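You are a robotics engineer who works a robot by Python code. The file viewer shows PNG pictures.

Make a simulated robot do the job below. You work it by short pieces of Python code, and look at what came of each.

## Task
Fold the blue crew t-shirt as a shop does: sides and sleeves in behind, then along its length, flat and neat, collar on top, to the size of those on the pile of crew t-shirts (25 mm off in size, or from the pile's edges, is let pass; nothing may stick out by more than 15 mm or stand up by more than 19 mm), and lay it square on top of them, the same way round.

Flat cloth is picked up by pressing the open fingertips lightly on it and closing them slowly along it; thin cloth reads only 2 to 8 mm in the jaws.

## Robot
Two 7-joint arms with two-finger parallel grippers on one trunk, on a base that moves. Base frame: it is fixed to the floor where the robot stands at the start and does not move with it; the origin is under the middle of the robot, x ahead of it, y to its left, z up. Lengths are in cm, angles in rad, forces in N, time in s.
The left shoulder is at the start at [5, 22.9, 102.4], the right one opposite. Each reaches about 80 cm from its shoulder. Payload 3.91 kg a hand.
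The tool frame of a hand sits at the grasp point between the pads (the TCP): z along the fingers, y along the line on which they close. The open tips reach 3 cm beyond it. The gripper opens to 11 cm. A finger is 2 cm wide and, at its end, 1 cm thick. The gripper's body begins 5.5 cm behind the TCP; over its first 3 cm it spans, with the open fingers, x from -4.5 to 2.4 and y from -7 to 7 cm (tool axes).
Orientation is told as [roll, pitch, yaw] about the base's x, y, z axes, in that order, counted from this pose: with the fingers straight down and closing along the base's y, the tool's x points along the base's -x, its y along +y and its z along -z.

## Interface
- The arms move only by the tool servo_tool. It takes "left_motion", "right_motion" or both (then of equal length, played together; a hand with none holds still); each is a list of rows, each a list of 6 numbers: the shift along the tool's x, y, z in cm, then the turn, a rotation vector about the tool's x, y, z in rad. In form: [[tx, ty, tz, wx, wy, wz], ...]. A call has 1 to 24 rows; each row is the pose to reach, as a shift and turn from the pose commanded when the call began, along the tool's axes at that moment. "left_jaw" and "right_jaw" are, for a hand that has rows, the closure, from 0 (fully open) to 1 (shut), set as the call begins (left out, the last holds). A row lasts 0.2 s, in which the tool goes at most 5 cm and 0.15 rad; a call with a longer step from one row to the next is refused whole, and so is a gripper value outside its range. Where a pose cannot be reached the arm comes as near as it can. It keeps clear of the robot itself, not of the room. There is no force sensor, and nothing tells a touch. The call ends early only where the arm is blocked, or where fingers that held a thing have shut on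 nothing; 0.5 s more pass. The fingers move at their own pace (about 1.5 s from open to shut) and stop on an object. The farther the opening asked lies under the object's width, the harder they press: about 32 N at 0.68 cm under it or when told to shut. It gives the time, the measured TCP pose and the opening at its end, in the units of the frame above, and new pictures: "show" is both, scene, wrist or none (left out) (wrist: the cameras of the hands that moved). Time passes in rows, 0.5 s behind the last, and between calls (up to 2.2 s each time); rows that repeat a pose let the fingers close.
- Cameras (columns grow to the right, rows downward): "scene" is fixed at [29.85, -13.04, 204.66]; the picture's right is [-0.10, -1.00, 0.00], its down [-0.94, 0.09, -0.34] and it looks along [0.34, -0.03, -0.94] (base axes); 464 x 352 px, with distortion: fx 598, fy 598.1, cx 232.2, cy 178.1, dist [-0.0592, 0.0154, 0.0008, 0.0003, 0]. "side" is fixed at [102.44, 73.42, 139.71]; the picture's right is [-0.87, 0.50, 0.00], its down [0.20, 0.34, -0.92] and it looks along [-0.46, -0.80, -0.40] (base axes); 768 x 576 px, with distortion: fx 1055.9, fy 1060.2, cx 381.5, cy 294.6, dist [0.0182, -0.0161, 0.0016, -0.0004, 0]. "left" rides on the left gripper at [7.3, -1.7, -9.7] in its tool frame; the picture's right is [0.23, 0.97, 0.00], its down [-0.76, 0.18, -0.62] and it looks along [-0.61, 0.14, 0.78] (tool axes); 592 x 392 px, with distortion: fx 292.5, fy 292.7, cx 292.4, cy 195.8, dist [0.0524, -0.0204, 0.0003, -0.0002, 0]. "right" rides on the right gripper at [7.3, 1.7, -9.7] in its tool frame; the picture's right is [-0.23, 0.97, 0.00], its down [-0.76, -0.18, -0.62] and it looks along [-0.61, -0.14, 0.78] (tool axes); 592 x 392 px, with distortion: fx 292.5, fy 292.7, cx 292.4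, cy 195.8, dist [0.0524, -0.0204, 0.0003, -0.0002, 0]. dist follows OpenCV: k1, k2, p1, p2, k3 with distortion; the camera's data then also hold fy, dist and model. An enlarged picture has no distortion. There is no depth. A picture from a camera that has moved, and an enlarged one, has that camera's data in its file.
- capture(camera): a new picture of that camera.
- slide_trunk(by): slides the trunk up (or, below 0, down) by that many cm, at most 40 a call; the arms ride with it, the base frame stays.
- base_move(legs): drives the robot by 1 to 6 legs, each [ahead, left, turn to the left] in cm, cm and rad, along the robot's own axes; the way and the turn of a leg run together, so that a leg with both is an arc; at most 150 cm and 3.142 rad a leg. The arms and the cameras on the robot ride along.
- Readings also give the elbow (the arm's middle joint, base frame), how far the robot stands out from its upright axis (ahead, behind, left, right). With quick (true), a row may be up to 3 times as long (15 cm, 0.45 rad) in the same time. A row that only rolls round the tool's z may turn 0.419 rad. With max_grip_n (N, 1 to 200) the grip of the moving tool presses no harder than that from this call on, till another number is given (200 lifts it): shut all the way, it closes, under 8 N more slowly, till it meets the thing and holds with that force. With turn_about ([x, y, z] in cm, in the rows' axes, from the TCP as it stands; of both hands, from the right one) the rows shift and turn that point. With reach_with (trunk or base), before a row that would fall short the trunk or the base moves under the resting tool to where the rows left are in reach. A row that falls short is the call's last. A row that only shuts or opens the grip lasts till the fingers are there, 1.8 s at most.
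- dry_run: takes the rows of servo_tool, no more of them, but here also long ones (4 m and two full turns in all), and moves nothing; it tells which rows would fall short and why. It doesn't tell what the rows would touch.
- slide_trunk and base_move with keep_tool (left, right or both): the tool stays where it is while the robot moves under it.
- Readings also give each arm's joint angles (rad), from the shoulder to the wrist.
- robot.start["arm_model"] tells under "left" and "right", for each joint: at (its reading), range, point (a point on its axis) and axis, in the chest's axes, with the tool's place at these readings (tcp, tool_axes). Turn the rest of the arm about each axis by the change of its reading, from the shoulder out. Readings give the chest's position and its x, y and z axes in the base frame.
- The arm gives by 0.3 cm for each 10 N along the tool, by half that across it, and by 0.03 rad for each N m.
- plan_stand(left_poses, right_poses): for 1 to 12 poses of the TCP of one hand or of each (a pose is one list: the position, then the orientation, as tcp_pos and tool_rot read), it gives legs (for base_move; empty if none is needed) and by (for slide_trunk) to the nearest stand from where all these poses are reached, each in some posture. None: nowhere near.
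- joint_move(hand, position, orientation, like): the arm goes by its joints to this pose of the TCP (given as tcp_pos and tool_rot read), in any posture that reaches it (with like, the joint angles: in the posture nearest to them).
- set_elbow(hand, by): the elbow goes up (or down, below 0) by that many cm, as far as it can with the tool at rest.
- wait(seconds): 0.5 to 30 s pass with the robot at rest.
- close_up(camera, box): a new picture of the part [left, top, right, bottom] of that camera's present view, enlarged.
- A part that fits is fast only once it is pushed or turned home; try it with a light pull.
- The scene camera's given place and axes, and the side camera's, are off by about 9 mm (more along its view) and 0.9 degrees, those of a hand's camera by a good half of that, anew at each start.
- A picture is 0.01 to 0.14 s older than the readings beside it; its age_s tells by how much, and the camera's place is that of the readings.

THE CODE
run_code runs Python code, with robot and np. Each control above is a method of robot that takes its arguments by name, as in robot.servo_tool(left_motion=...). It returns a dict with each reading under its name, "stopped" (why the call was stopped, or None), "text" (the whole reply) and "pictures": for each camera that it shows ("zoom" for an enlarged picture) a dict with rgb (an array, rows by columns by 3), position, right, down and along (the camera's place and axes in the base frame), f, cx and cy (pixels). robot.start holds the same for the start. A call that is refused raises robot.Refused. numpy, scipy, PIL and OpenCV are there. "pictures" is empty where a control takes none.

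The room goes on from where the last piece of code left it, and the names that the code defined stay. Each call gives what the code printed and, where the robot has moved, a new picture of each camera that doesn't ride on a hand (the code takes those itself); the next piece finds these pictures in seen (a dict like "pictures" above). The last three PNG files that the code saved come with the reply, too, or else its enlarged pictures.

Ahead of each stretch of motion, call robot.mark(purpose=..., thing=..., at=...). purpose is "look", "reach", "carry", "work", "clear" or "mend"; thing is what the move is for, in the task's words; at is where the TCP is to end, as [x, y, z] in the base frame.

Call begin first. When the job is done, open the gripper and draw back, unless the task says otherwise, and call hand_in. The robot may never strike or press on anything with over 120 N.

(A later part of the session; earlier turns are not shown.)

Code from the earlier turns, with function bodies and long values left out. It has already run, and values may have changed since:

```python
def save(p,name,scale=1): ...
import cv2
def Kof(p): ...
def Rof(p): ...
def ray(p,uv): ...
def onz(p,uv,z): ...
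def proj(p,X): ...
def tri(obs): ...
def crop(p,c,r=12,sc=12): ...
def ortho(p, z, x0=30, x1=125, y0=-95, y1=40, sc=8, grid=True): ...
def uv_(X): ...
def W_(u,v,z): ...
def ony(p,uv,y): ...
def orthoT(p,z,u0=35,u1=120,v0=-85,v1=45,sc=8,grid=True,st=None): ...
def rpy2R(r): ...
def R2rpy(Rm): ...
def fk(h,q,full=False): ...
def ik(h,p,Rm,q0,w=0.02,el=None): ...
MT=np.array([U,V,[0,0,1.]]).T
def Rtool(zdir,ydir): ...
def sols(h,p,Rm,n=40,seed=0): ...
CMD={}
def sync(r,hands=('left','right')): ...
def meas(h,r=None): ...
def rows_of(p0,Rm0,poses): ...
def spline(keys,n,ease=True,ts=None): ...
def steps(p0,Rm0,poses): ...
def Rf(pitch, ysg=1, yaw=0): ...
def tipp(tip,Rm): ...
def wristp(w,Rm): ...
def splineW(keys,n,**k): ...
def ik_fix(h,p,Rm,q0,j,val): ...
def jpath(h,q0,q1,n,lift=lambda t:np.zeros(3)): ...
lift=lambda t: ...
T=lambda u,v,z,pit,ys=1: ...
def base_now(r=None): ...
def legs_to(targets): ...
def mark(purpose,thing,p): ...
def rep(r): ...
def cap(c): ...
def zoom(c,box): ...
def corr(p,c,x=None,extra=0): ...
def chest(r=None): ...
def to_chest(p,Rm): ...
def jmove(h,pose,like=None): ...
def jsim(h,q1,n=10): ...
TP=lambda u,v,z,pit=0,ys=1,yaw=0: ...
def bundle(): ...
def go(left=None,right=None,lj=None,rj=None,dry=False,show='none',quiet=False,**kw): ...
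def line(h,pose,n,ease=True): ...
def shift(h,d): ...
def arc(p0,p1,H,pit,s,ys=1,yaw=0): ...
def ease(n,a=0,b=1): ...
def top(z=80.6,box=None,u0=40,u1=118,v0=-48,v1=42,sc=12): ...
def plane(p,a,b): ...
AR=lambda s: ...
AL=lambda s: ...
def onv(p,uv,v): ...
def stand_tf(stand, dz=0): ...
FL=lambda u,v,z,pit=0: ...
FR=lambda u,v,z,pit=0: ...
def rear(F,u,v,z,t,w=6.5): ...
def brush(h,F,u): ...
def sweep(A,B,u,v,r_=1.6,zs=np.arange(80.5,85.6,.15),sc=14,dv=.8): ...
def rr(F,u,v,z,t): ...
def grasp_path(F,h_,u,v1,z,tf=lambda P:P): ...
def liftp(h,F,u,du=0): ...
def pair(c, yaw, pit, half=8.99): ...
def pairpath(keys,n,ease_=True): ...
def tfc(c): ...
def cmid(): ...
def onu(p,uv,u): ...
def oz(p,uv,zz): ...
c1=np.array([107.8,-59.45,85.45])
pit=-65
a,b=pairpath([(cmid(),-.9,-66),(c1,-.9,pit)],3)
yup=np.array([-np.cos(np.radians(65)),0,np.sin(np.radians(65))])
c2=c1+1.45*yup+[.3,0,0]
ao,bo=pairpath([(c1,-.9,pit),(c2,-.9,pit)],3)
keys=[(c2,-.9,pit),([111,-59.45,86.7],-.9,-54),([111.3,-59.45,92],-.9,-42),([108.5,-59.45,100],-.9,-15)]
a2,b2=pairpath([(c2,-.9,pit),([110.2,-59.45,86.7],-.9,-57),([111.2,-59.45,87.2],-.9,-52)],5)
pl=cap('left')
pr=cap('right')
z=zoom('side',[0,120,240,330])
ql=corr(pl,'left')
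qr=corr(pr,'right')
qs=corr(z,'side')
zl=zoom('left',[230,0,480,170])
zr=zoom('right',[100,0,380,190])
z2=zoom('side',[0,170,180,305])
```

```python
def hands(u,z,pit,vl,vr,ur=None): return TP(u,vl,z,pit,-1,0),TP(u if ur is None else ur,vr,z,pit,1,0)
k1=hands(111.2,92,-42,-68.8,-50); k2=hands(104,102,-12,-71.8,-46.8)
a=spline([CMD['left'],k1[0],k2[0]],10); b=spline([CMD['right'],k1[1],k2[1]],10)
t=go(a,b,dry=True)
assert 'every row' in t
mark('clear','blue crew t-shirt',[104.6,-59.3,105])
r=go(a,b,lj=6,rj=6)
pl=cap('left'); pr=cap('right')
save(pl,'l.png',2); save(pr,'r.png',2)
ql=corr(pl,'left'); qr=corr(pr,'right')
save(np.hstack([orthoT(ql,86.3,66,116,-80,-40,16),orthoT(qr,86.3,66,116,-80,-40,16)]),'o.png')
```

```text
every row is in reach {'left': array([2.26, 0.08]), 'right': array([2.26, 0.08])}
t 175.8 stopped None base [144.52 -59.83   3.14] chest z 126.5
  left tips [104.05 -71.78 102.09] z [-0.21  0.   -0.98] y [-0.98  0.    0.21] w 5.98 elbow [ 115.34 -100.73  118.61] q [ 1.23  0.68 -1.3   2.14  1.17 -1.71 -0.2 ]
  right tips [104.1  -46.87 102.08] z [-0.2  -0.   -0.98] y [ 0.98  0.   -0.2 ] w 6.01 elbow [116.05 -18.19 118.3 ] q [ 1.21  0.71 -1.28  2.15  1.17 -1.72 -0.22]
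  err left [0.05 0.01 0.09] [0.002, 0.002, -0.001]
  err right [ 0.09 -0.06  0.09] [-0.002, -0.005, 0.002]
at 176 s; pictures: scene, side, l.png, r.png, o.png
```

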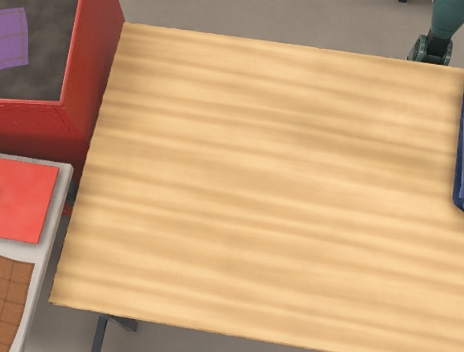

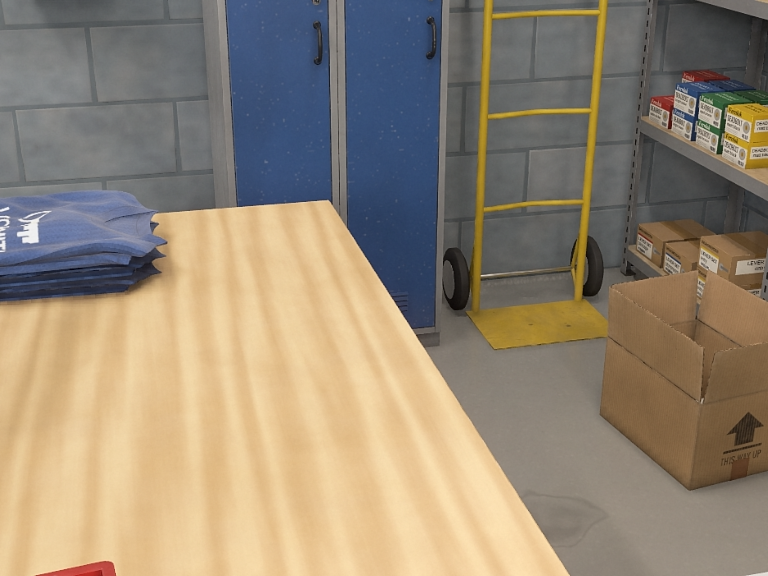

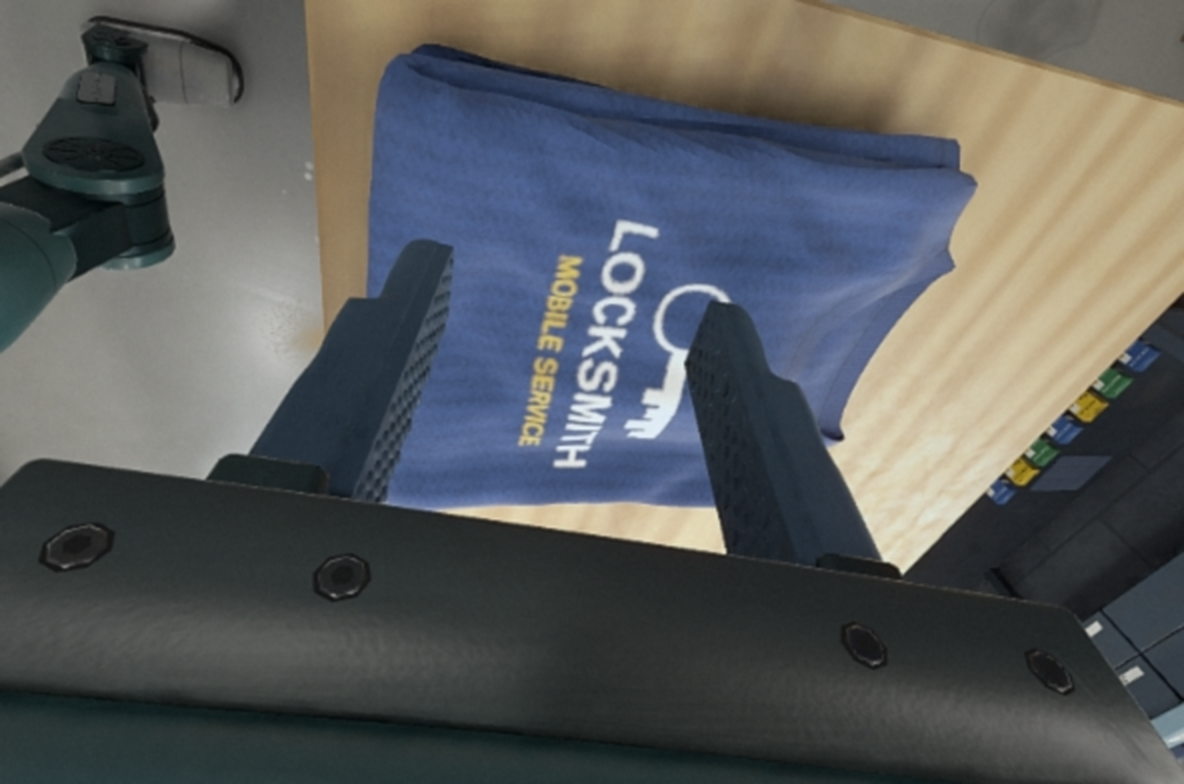

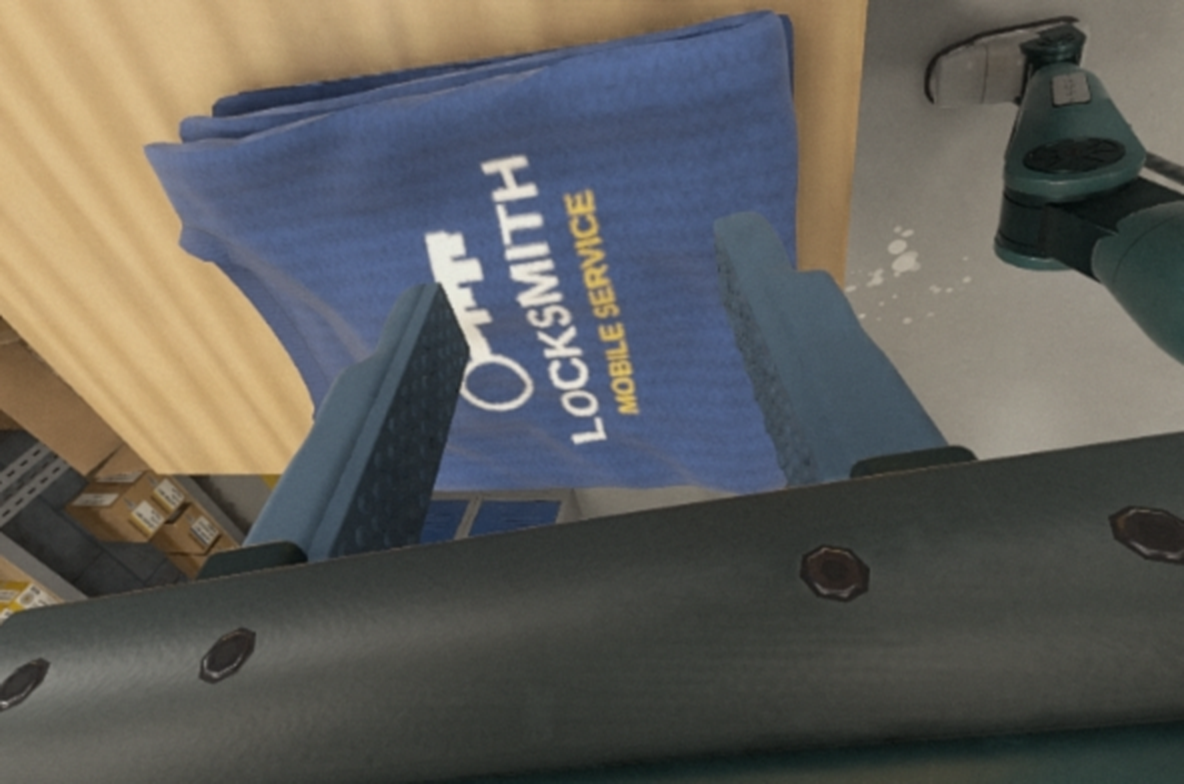

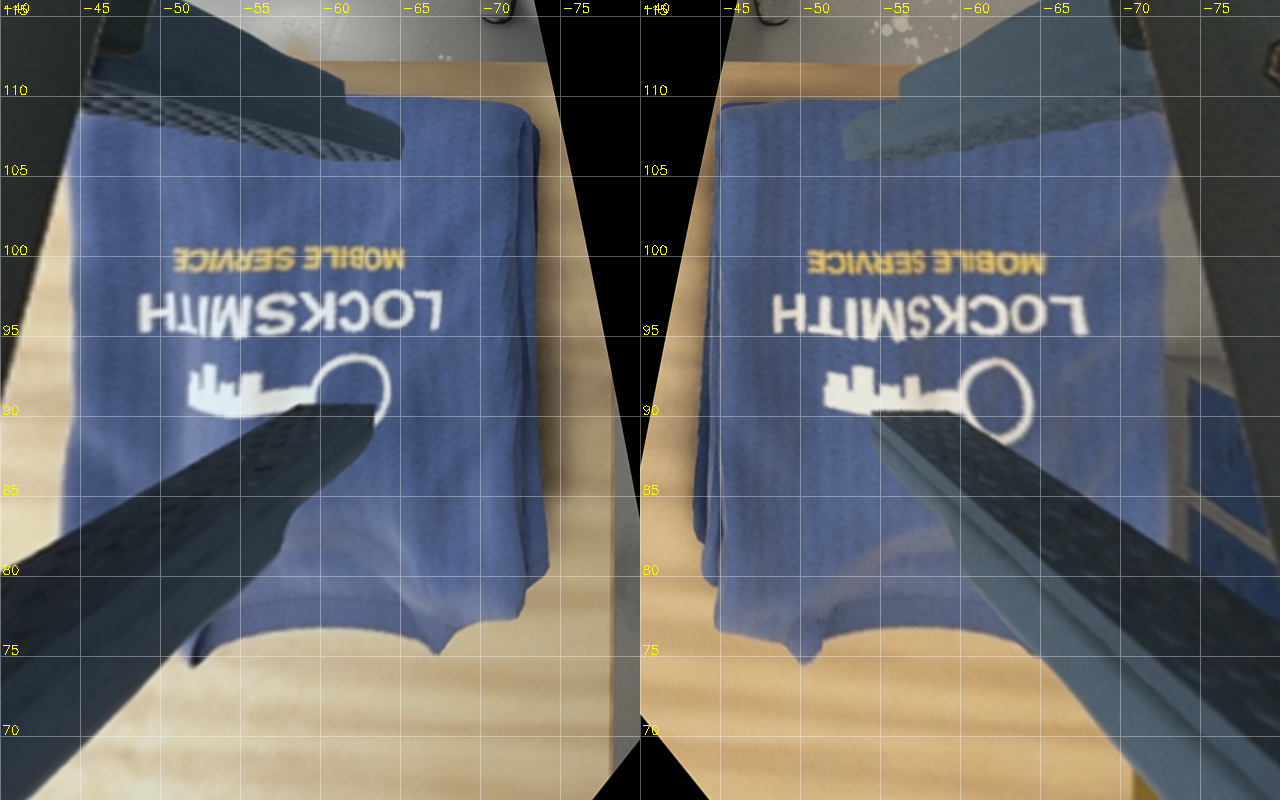

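```python
def tiles(cam,x0,y0,x1,y1,nx,ny):
    out=[]; w=(x1-x0)/nx; h=(y1-y0)/ny
    for i in range(nx):
        for j in range(ny):
            box=[max(0,x0+i*w-4),max(0,y0+j*h-4),x0+(i+1)*w+4,y0+(j+1)*h+4]
            out.append(corr(zoom(cam,[int(v) for v in box]),cam))
    return out
TL=tiles('left',175,15,500,262,3,3); TR=tiles('right',65,0,405,255,3,3)
TS=tiles('side',0,180,175,275,2,1)
print(TL[0]['rgb'].shape,TL[0]['f'],TR[0]['f'],TS[0]['f'])
def mosaic(T,z,u0,u1,v0,v1,sc):
    acc=None
    for t in T:
        q=dict(t); m=dict(t); m['rgb']=np.zeros_like(t['rgb']); m['rgb'][4:-4,4:-4]=255
        a=orthoT(q,z,u0,u1,v0,v1,sc,False).astype(np.float32); w=(orthoT(m,z,u0,u1,v0,v1,sc,False)[...,:1]>250).astype(np.float32)
        acc=(a*w,w) if acc is None else (acc[0]+a*w,acc[1]+w)
    return acc[0]/np.maximum(acc[1],1)
A=mosaic(TL,86,70,112,-76,-42,22); B=mosaic(TR,86,70,112,-76,-42,22)
save(np.clip((np.hstack([A,B])-30)*1.6,0,255),'o.png')
```

```text
(393, 592, 3) 1303.8 1313.3 5933.9
at 176 s; pictures: o.png
```

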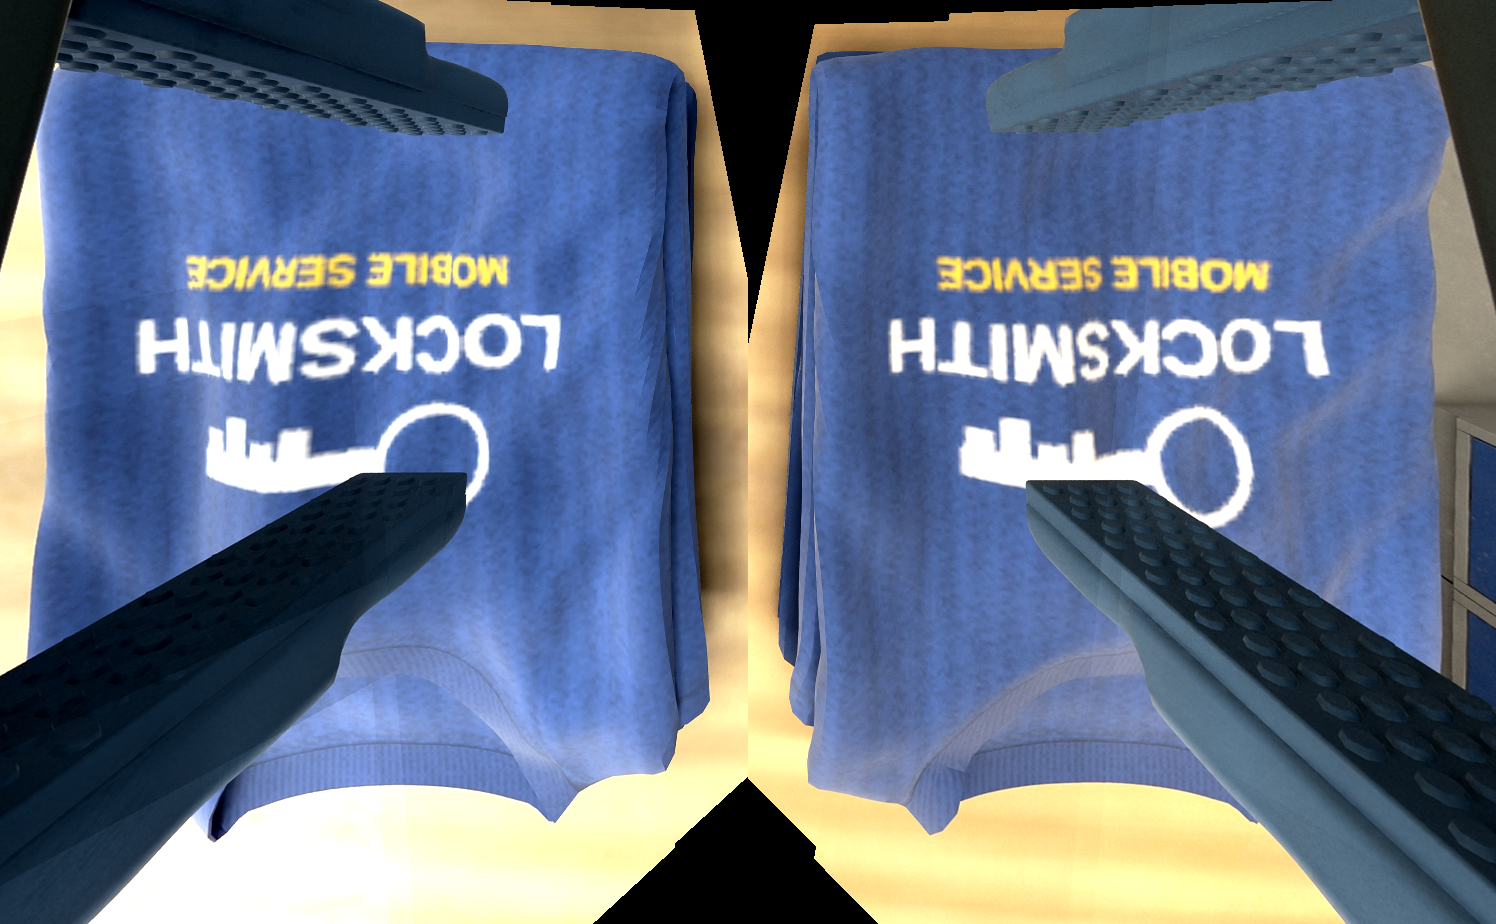

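```python
import matplotlib
```

```text
Traceback (most recent call last):
  File "code95", line 1, in <module>
    import matplotlib
ModuleNotFoundError: No module named 'matplotlib'
at 176 s; pictures: none, as the robot has not moved
```

```python
def hp(a,s1=.8,s2=4):
    g=a.mean(-1).astype(np.float32); return (cv2.GaussianBlur(g,(0,0),s1)-cv2.GaussianBlur(g,(0,0),s2))
def nrm(h,s=5): return h/np.sqrt(cv2.GaussianBlur(h*h,(0,0),s)+.05)
def heightmap(T1,T2,zs,box=(70,112,-76,-42),sc=16,dus=range(-2,8),s=9):
    best=None; vol=[]
    for zz in zs:
        a=nrm(hp(mosaic(T1,zz,*box,sc))); b=nrm(hp(mosaic(T2,zz,*box,sc)))
        c=np.stack([cv2.GaussianBlur(a*np.roll(b,-d,0),(0,0),s) for d in dus]); vol.append(c)
    return np.array(vol)
zs_=np.arange(84.0,88.8,.08)
import time; t0=time.time()
vol=heightmap(TL,TR,zs_); print(time.time()-t0,vol.shape)
flat=vol.reshape(-1,*vol.shape[2:]); idx=flat.argmax(0); sc_=flat.max(0)
Z=zs_[idx//vol.shape[1]]; DU=idx%vol.shape[1]
def show(Z,conf,lo,hi,thr=.3,box=(70,112,-76,-42),sc=16):
    im=cv2.applyColorMap(np.clip((Z-lo)/(hi-lo)*255,0,255).astype(np.uint8),cv2.COLORMAP_TURBO)[...,::-1].copy(); im[conf<thr]=40
    for u in np.arange(box[0]+2,box[1],2.5):
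        for v in np.arange(box[2]+2,box[3],2.5):
            i=int((box[1]-u)*sc); j=int((box[3]-v)*sc)
            if conf[i,j]>thr: cv2.putText(im,'%.1f'%(Z[i,j]-80),(j-12,i+4),0,.4,(0,0,0),1)
    for u in range(box[0]+5,box[1],5): cv2.putText(im,str(u),(0,int((box[1]-u)*sc)+4),0,.4,(255,255,255),1)
    for v in range(-75,box[3],5): cv2.putText(im,str(v),(int((box[3]-v)*sc)-14,10),0,.4,(255,255,255),1)
    return im
save(np.hstack([show(Z,sc_,84.5,88.5),cv2.applyColorMap((DU*25).astype(np.uint8),cv2.COLORMAP_TURBO)[...,::-1]]),'h.png',1.4)
```

```text
38.72589325904846 (60, 10, 672, 544)
at 176 s; pictures: h.png
```

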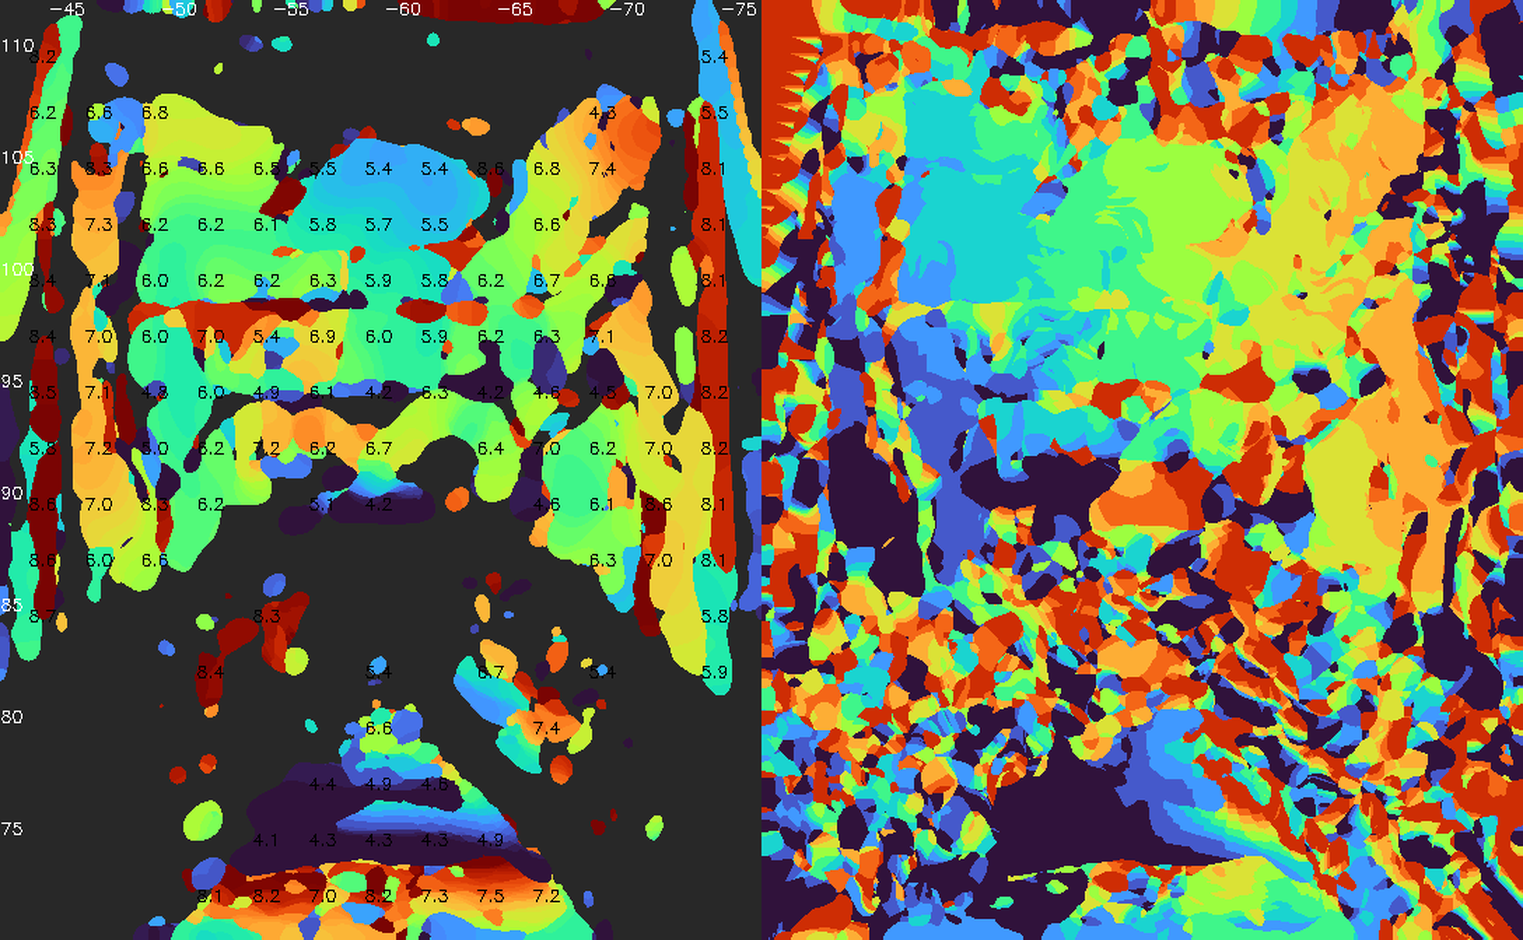

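```python
def refine(T1,T2,box,zs,dus,sc=16,s=8):
    vol=heightmap(T1,T2,zs,box,sc,dus,s); flat=vol.reshape(-1,*vol.shape[2:]); idx=flat.argmax(0)
    return zs[idx//vol.shape[1]],flat.max(0),idx%vol.shape[1]
bx=(100,111,-75,-43)
Z1,C1,D1=refine(TL,TR,bx,np.arange(85.2,88.6,.08),range(0,8),s=6)
save(show(Z1,C1,84.5,88.5,.3,bx),'h.png',2.6)
k1=hands(106.2,91,0,-70.6,-46.6); k2=hands(106.2,84.8,0,-70.6,-46.6)
a=spline([CMD['left'],k1[0]],6)+spline([k1[0],k2[0]],7); b=spline([CMD['right'],k1[1]],6)+spline([k1[1],k2[1]],7)
t=go(a,b,dry=True)
k3=hands(81,85,0,-70.6,-46.6); k4=hands(81,91,0,-70.6,-46.6)
t=go(spline([k1[0],k4[0],k3[0]],12),spline([k1[1],k4[1],k3[1]],12),dry=True)
```

```text
every row is in reach {'left': array([2.18, 0.04]), 'right': array([2.17, 0.04])}
left hand would fall short: row 11, 12 (row 11: joint 4 at its end (1 is at the shoulder); short by 2.7 cm and 0.0 rad; the last pose is in reach with the trunk moved by -10.0 cm; with reach_with the robot looks for a place from which the rows are in reach)
right hand would fall short: row 11, 12 (row 11: joint 4 at its end (1 is at the shoulder); short by 0.9 cm and 0.0 rad; the last pose is in reach with the trunk moved by -5.0 cm; with reach_with the robot looks for a place from which the rows are in reach) {'left': array([11.12,  0.21]), 'right': array([11.05,  0.21])}
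at 176 s; pictures: scene, side, h.png
```

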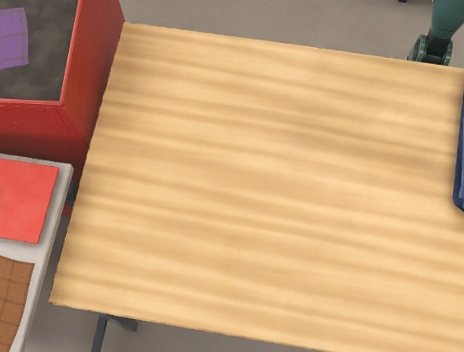

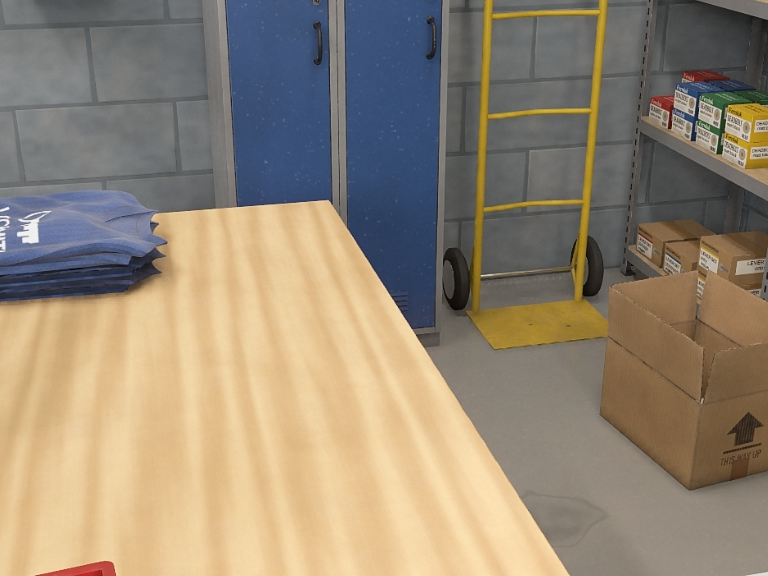

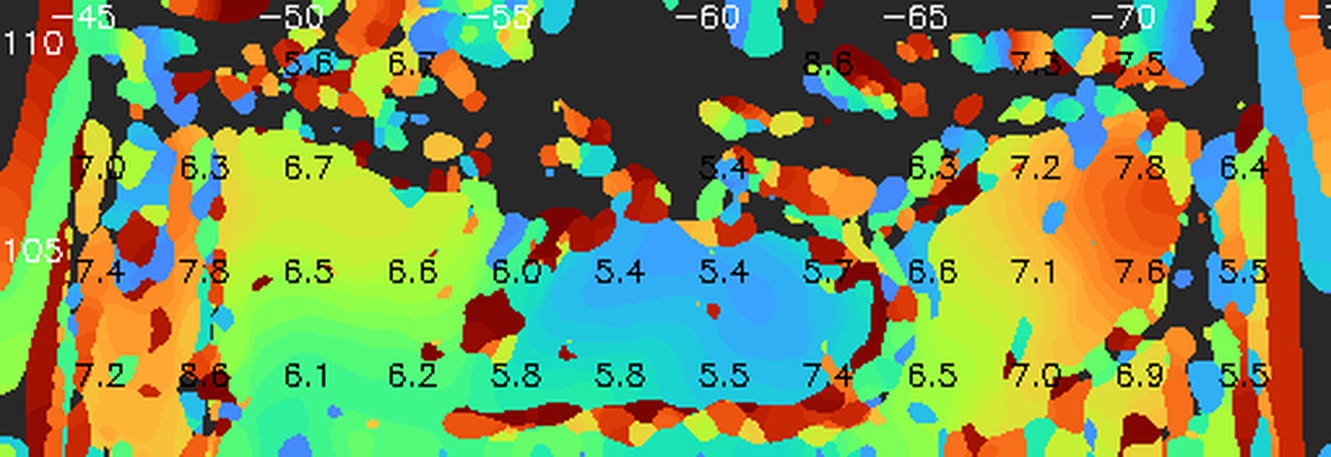

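```python
k1=hands(106.3,91,0,-70.6,-46.4,105.8); k2=hands(106.3,85.0,0,-70.6,-46.4,105.8)
k15=hands(106.3,88,0,-70.6,-46.4,105.8)
ts=[0,.42,.62,1]
a=spline([CMD['left'],k1[0],k15[0],k2[0]],12,ts=ts); b=spline([CMD['right'],k1[1],k15[1],k2[1]],12,ts=ts)
mark('work','blue crew t-shirt',[106,-59,88])
r=go(a,b,lj=2.2,rj=2.2)
pl=cap('left'); pr=cap('right')
save(pl,'l.png',2); save(pr,'r.png',2)
```

```text
t 178.5 stopped None base [144.52 -59.83   3.14] chest z 126.46
  left tips [106.33 -70.58  85.14] z [-0. -0. -1.] y [-1.  0.  0.] w 2.21 elbow [117.04 -98.31 111.49] q [ 0.97  0.59 -1.49  1.84  1.02 -1.46 -0.31]
  right tips [105.86 -46.4   85.1 ] z [-0. -0. -1.] y [ 1.  0. -0.] w 2.21 elbow [118.57 -19.48 111.41] q [ 0.94  0.66 -1.44  1.85  1.02 -1.46 -0.38]
  err left [0.04 0.02 0.14] [-0.002, 0.003, -0.003]
  err right [0.06 0.01 0.1 ] [-0.001, 0.002, 0.001]
at 179 s; pictures: scene, side, l.png, r.png
```

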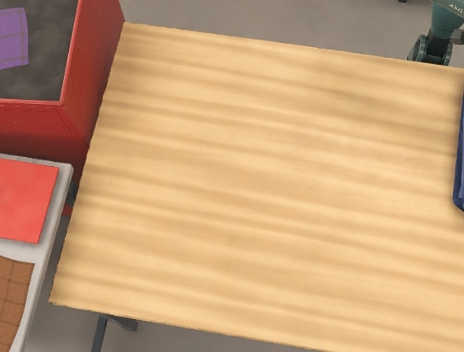

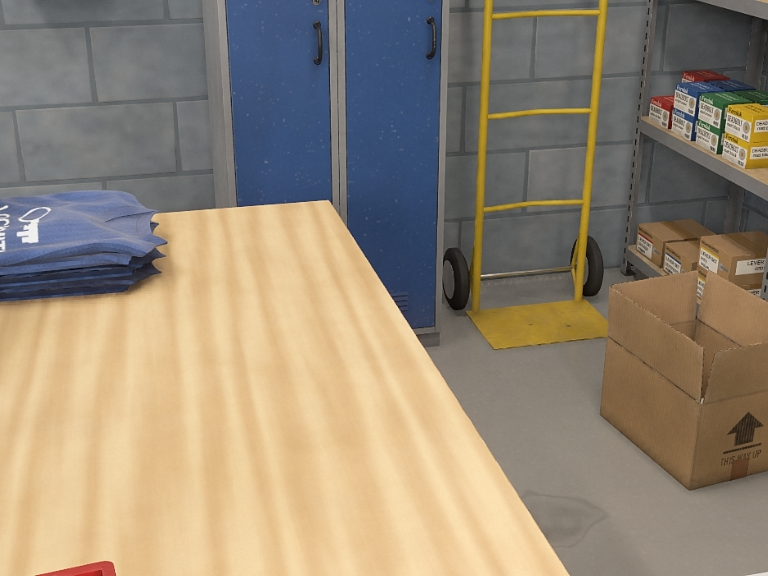

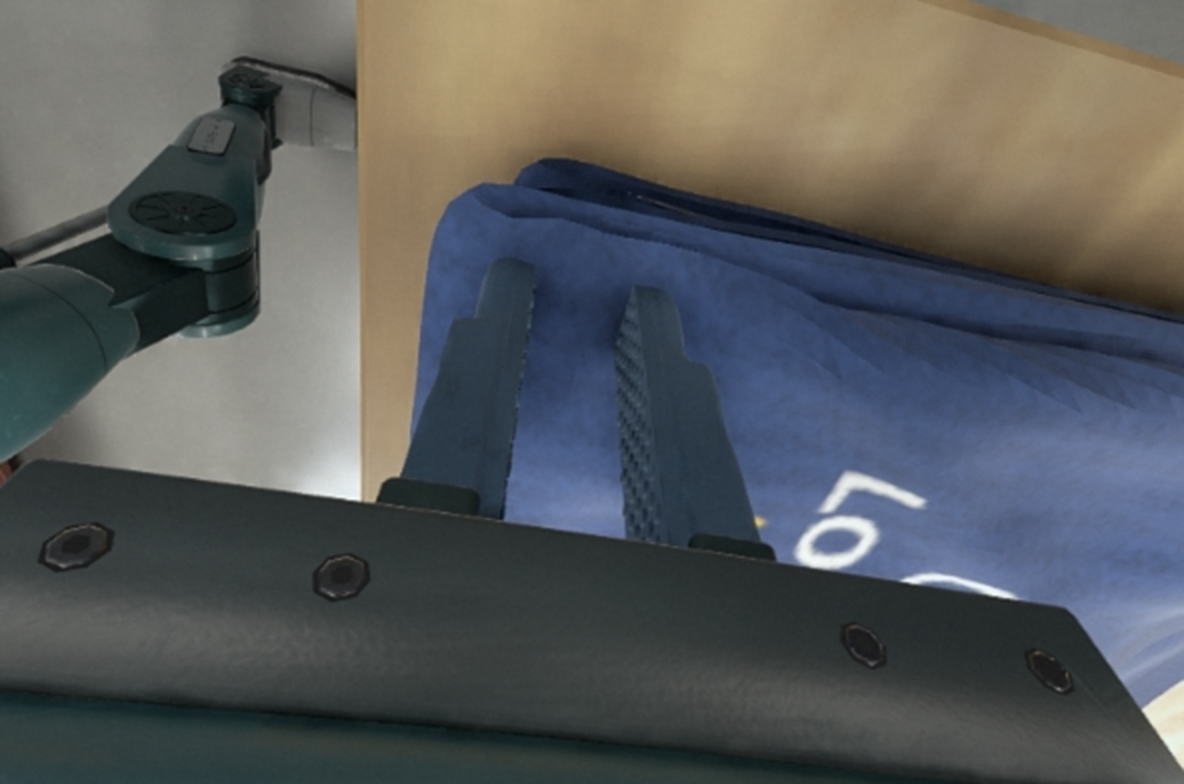

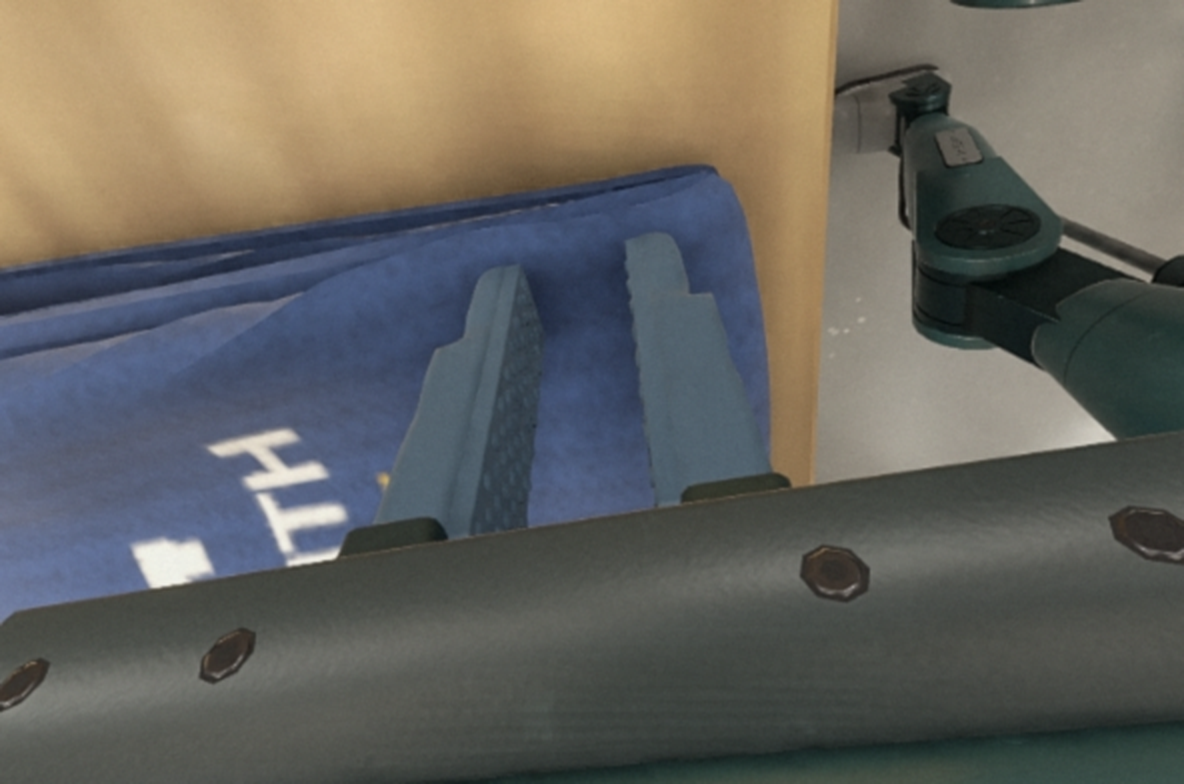

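```python
r=go(line('left',shift('left',[0,0,-.6]),3),line('right',shift('right',[0,0,-.6]),3))
```

```text
t 179.5 stopped None base [144.52 -59.83   3.14] chest z 126.45
  left tips [106.31 -70.56  84.9 ] z [-0.  0. -1.] y [-1.  0.  0.] w 2.21 elbow [117.16 -98.28 111.39] q [ 0.97  0.59 -1.49  1.83  1.02 -1.45 -0.32]
  right tips [105.85 -46.43  84.75] z [-0.01 -0.   -1.  ] y [ 1.    0.   -0.01] w 2.21 elbow [118.58 -19.56 111.29] q [ 0.93  0.66 -1.44  1.85  1.01 -1.45 -0.39]
  err left [0.02 0.04 0.5 ] [0.0, 0.005, -0.003]
  err right [ 0.07 -0.02  0.35] [-0.002, 0.007, 0.003]
at 180 s; pictures: scene, side
```

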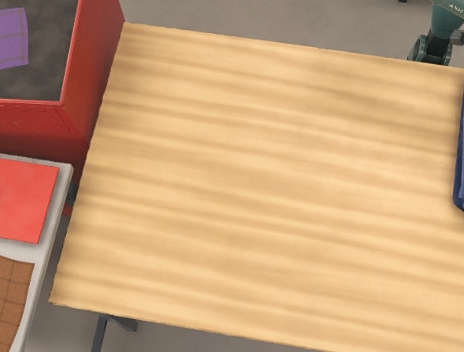

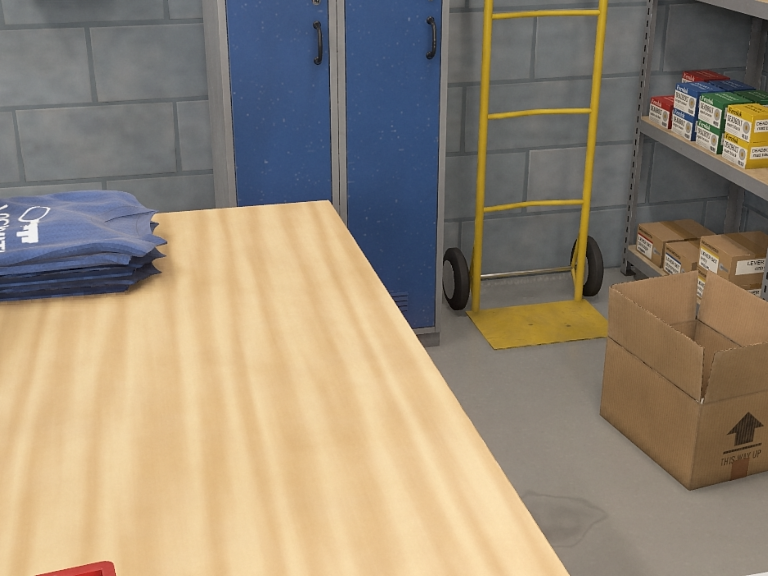

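```python
k1=hands(106.3,89.5,0,-70.6,-46.4,105.8); k2=hands(103,97,-2,-71,-46.4); k3=hands(92,103,-6,-71.8,-46.4)
ts=[0,.3,.6,1]
a=spline([CMD['left'],k1[0],k2[0],k3[0]],12,ts=ts); b=spline([CMD['right'],k1[1],k2[1],k3[1]],12,ts=ts)
t=go(a,b,dry=True); assert 'every row' in t
mark('clear','blue crew t-shirt',[92,-59,106])
r=go(a,b)
pl=cap('left'); pr=cap('right')
save(pl,'l.png',2); save(pr,'r.png',2)
z=zoom('side',[0,170,180,305]); save(z,'z.png')
```

```text
every row is in reach {'left': array([2.98, 0.02]), 'right': array([2.91, 0.02])}
t 182.5 stopped None base [144.52 -59.83   3.14] chest z 126.49
  left tips [ 92.08 -71.86 102.99] z [-0.1 -0.  -1. ] y [-1.  -0.   0.1] w 2.21 elbow [111.82 -95.77 120.5 ] q [ 1.33  0.5  -1.29  1.55  1.27 -1.68 -0.58]
  right tips [ 92.04 -46.49 103.15] z [-0.1  -0.   -0.99] y [ 0.99  0.   -0.1 ] w 2.21 elbow [112.38 -23.02 119.89] q [ 1.31  0.53 -1.24  1.56  1.25 -1.7  -0.61]
  err left [ 0.06 -0.06 -0.  ] [-0.002, -0.005, 0.002]
  err right [ 0.03 -0.09  0.15] [0.0, -0.004, 0.002]
at 183 s; pictures: scene, side, l.png, r.png, z.png
```

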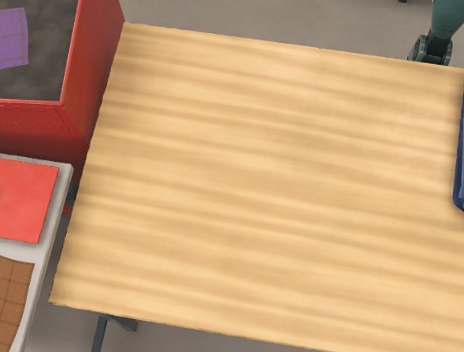

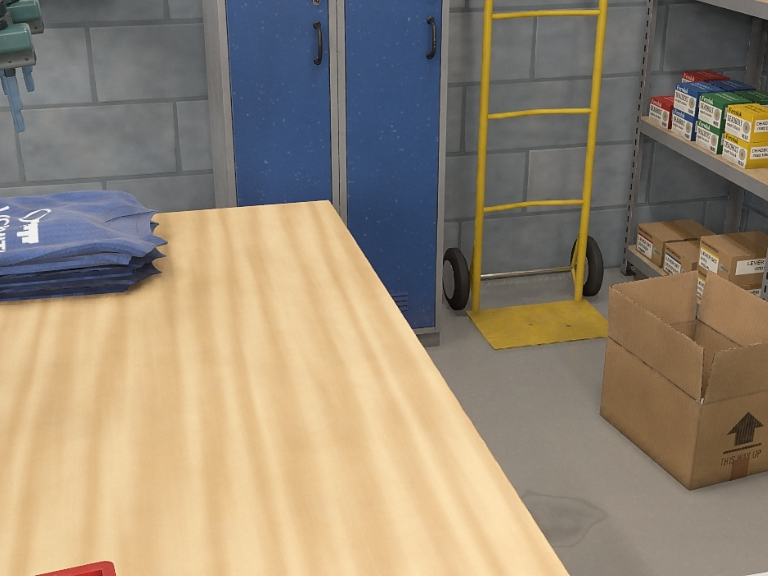

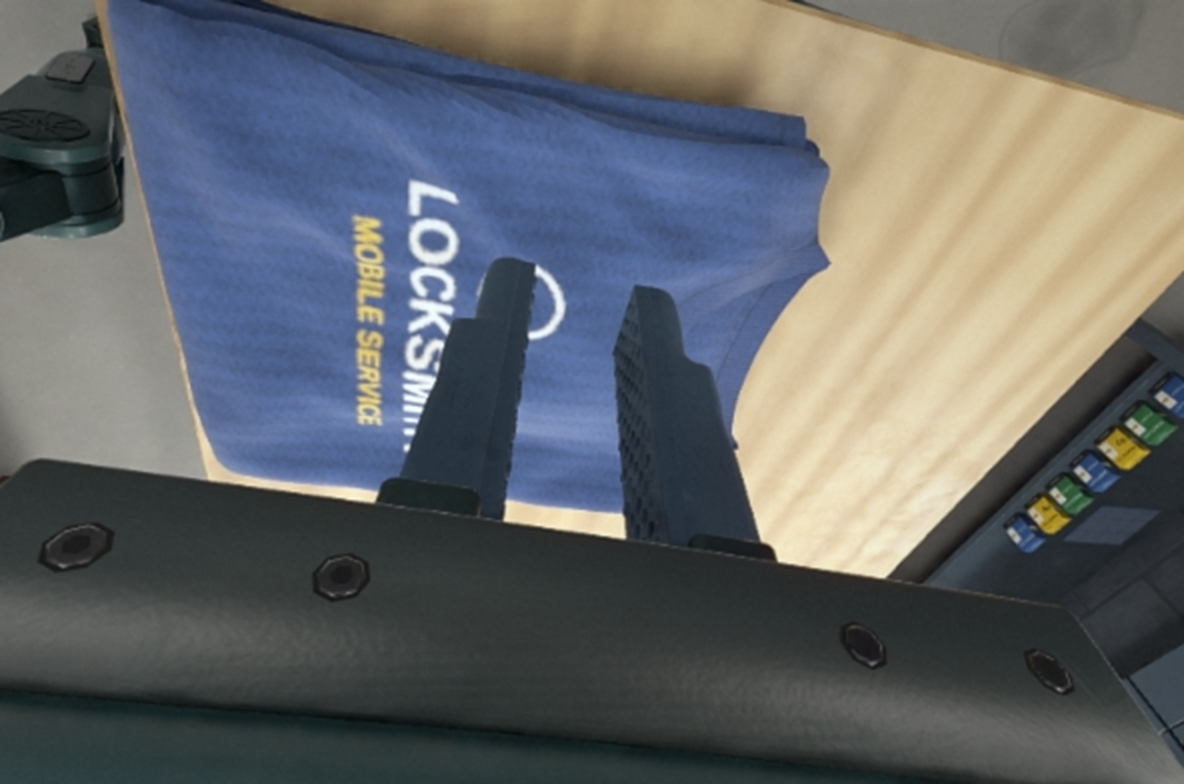

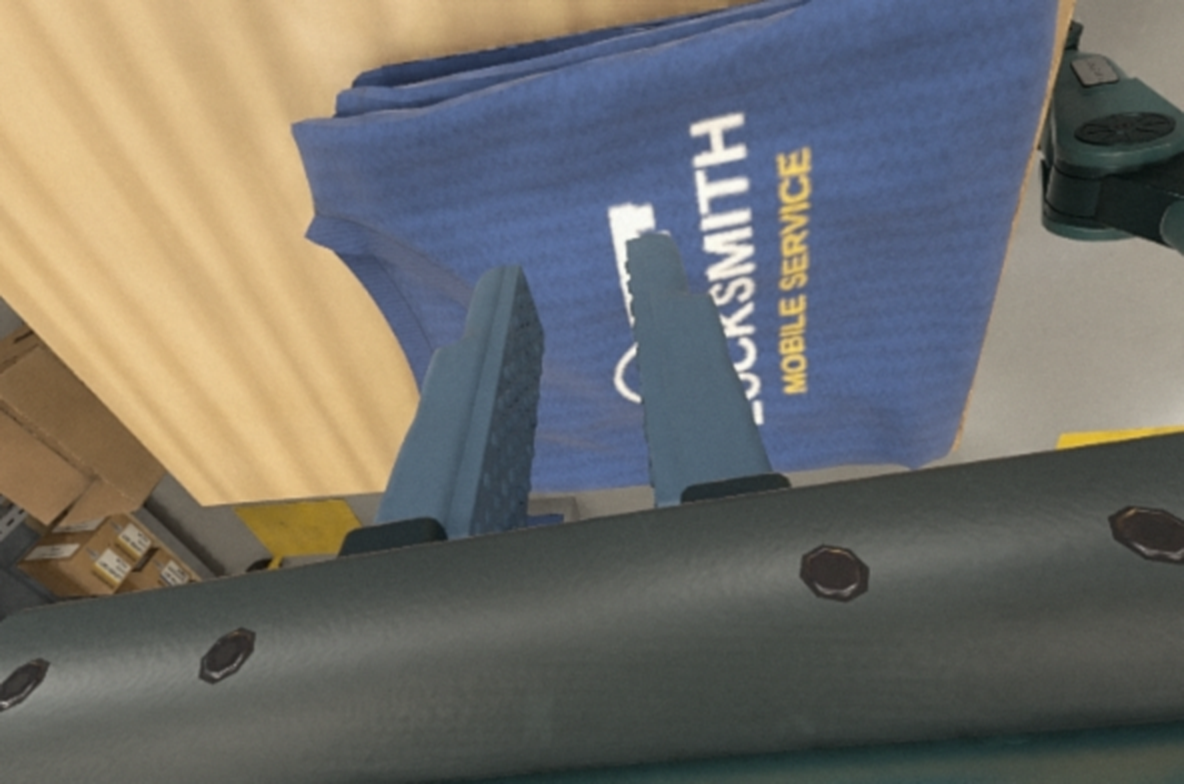

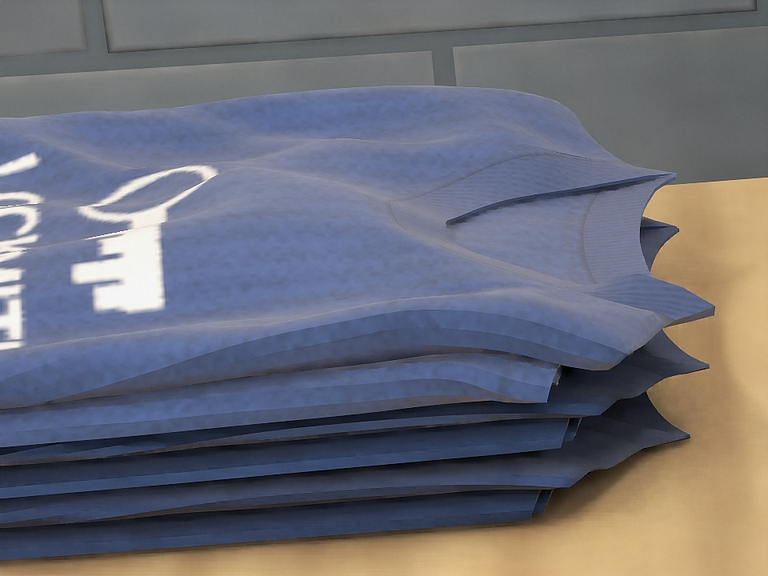

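```python
TL0,TR0=TL,TR
TL=tiles('left',40,0,425,262,4,3); TR=tiles('right',135,0,545,255,4,3)
bx=(98,112,-76,-42)
Z2,C2,D2=refine(TL,TR,bx,np.arange(85.0,88.5,.08),range(-4,9),s=7)
bx2=(73,91,-76,-42)
Z3,C3,D3=refine(TL,TR,bx2,np.arange(85.0,88.5,.08),range(-6,10),s=7)
im=np.vstack([show(Z2,C2,84.5,88.5,.33,bx),show(Z3,C3,84.5,88.5,.33,bx2)])
save(im,'h.png',2.2)
A=mosaic(TL,86,70,112,-76,-42,22); B=mosaic(TR,86,70,112,-76,-42,22)
save(np.clip((np.hstack([A,B])-30)*1.5,0,255),'o.png')
```

```text
at 183 s; pictures: h.png, o.png
```

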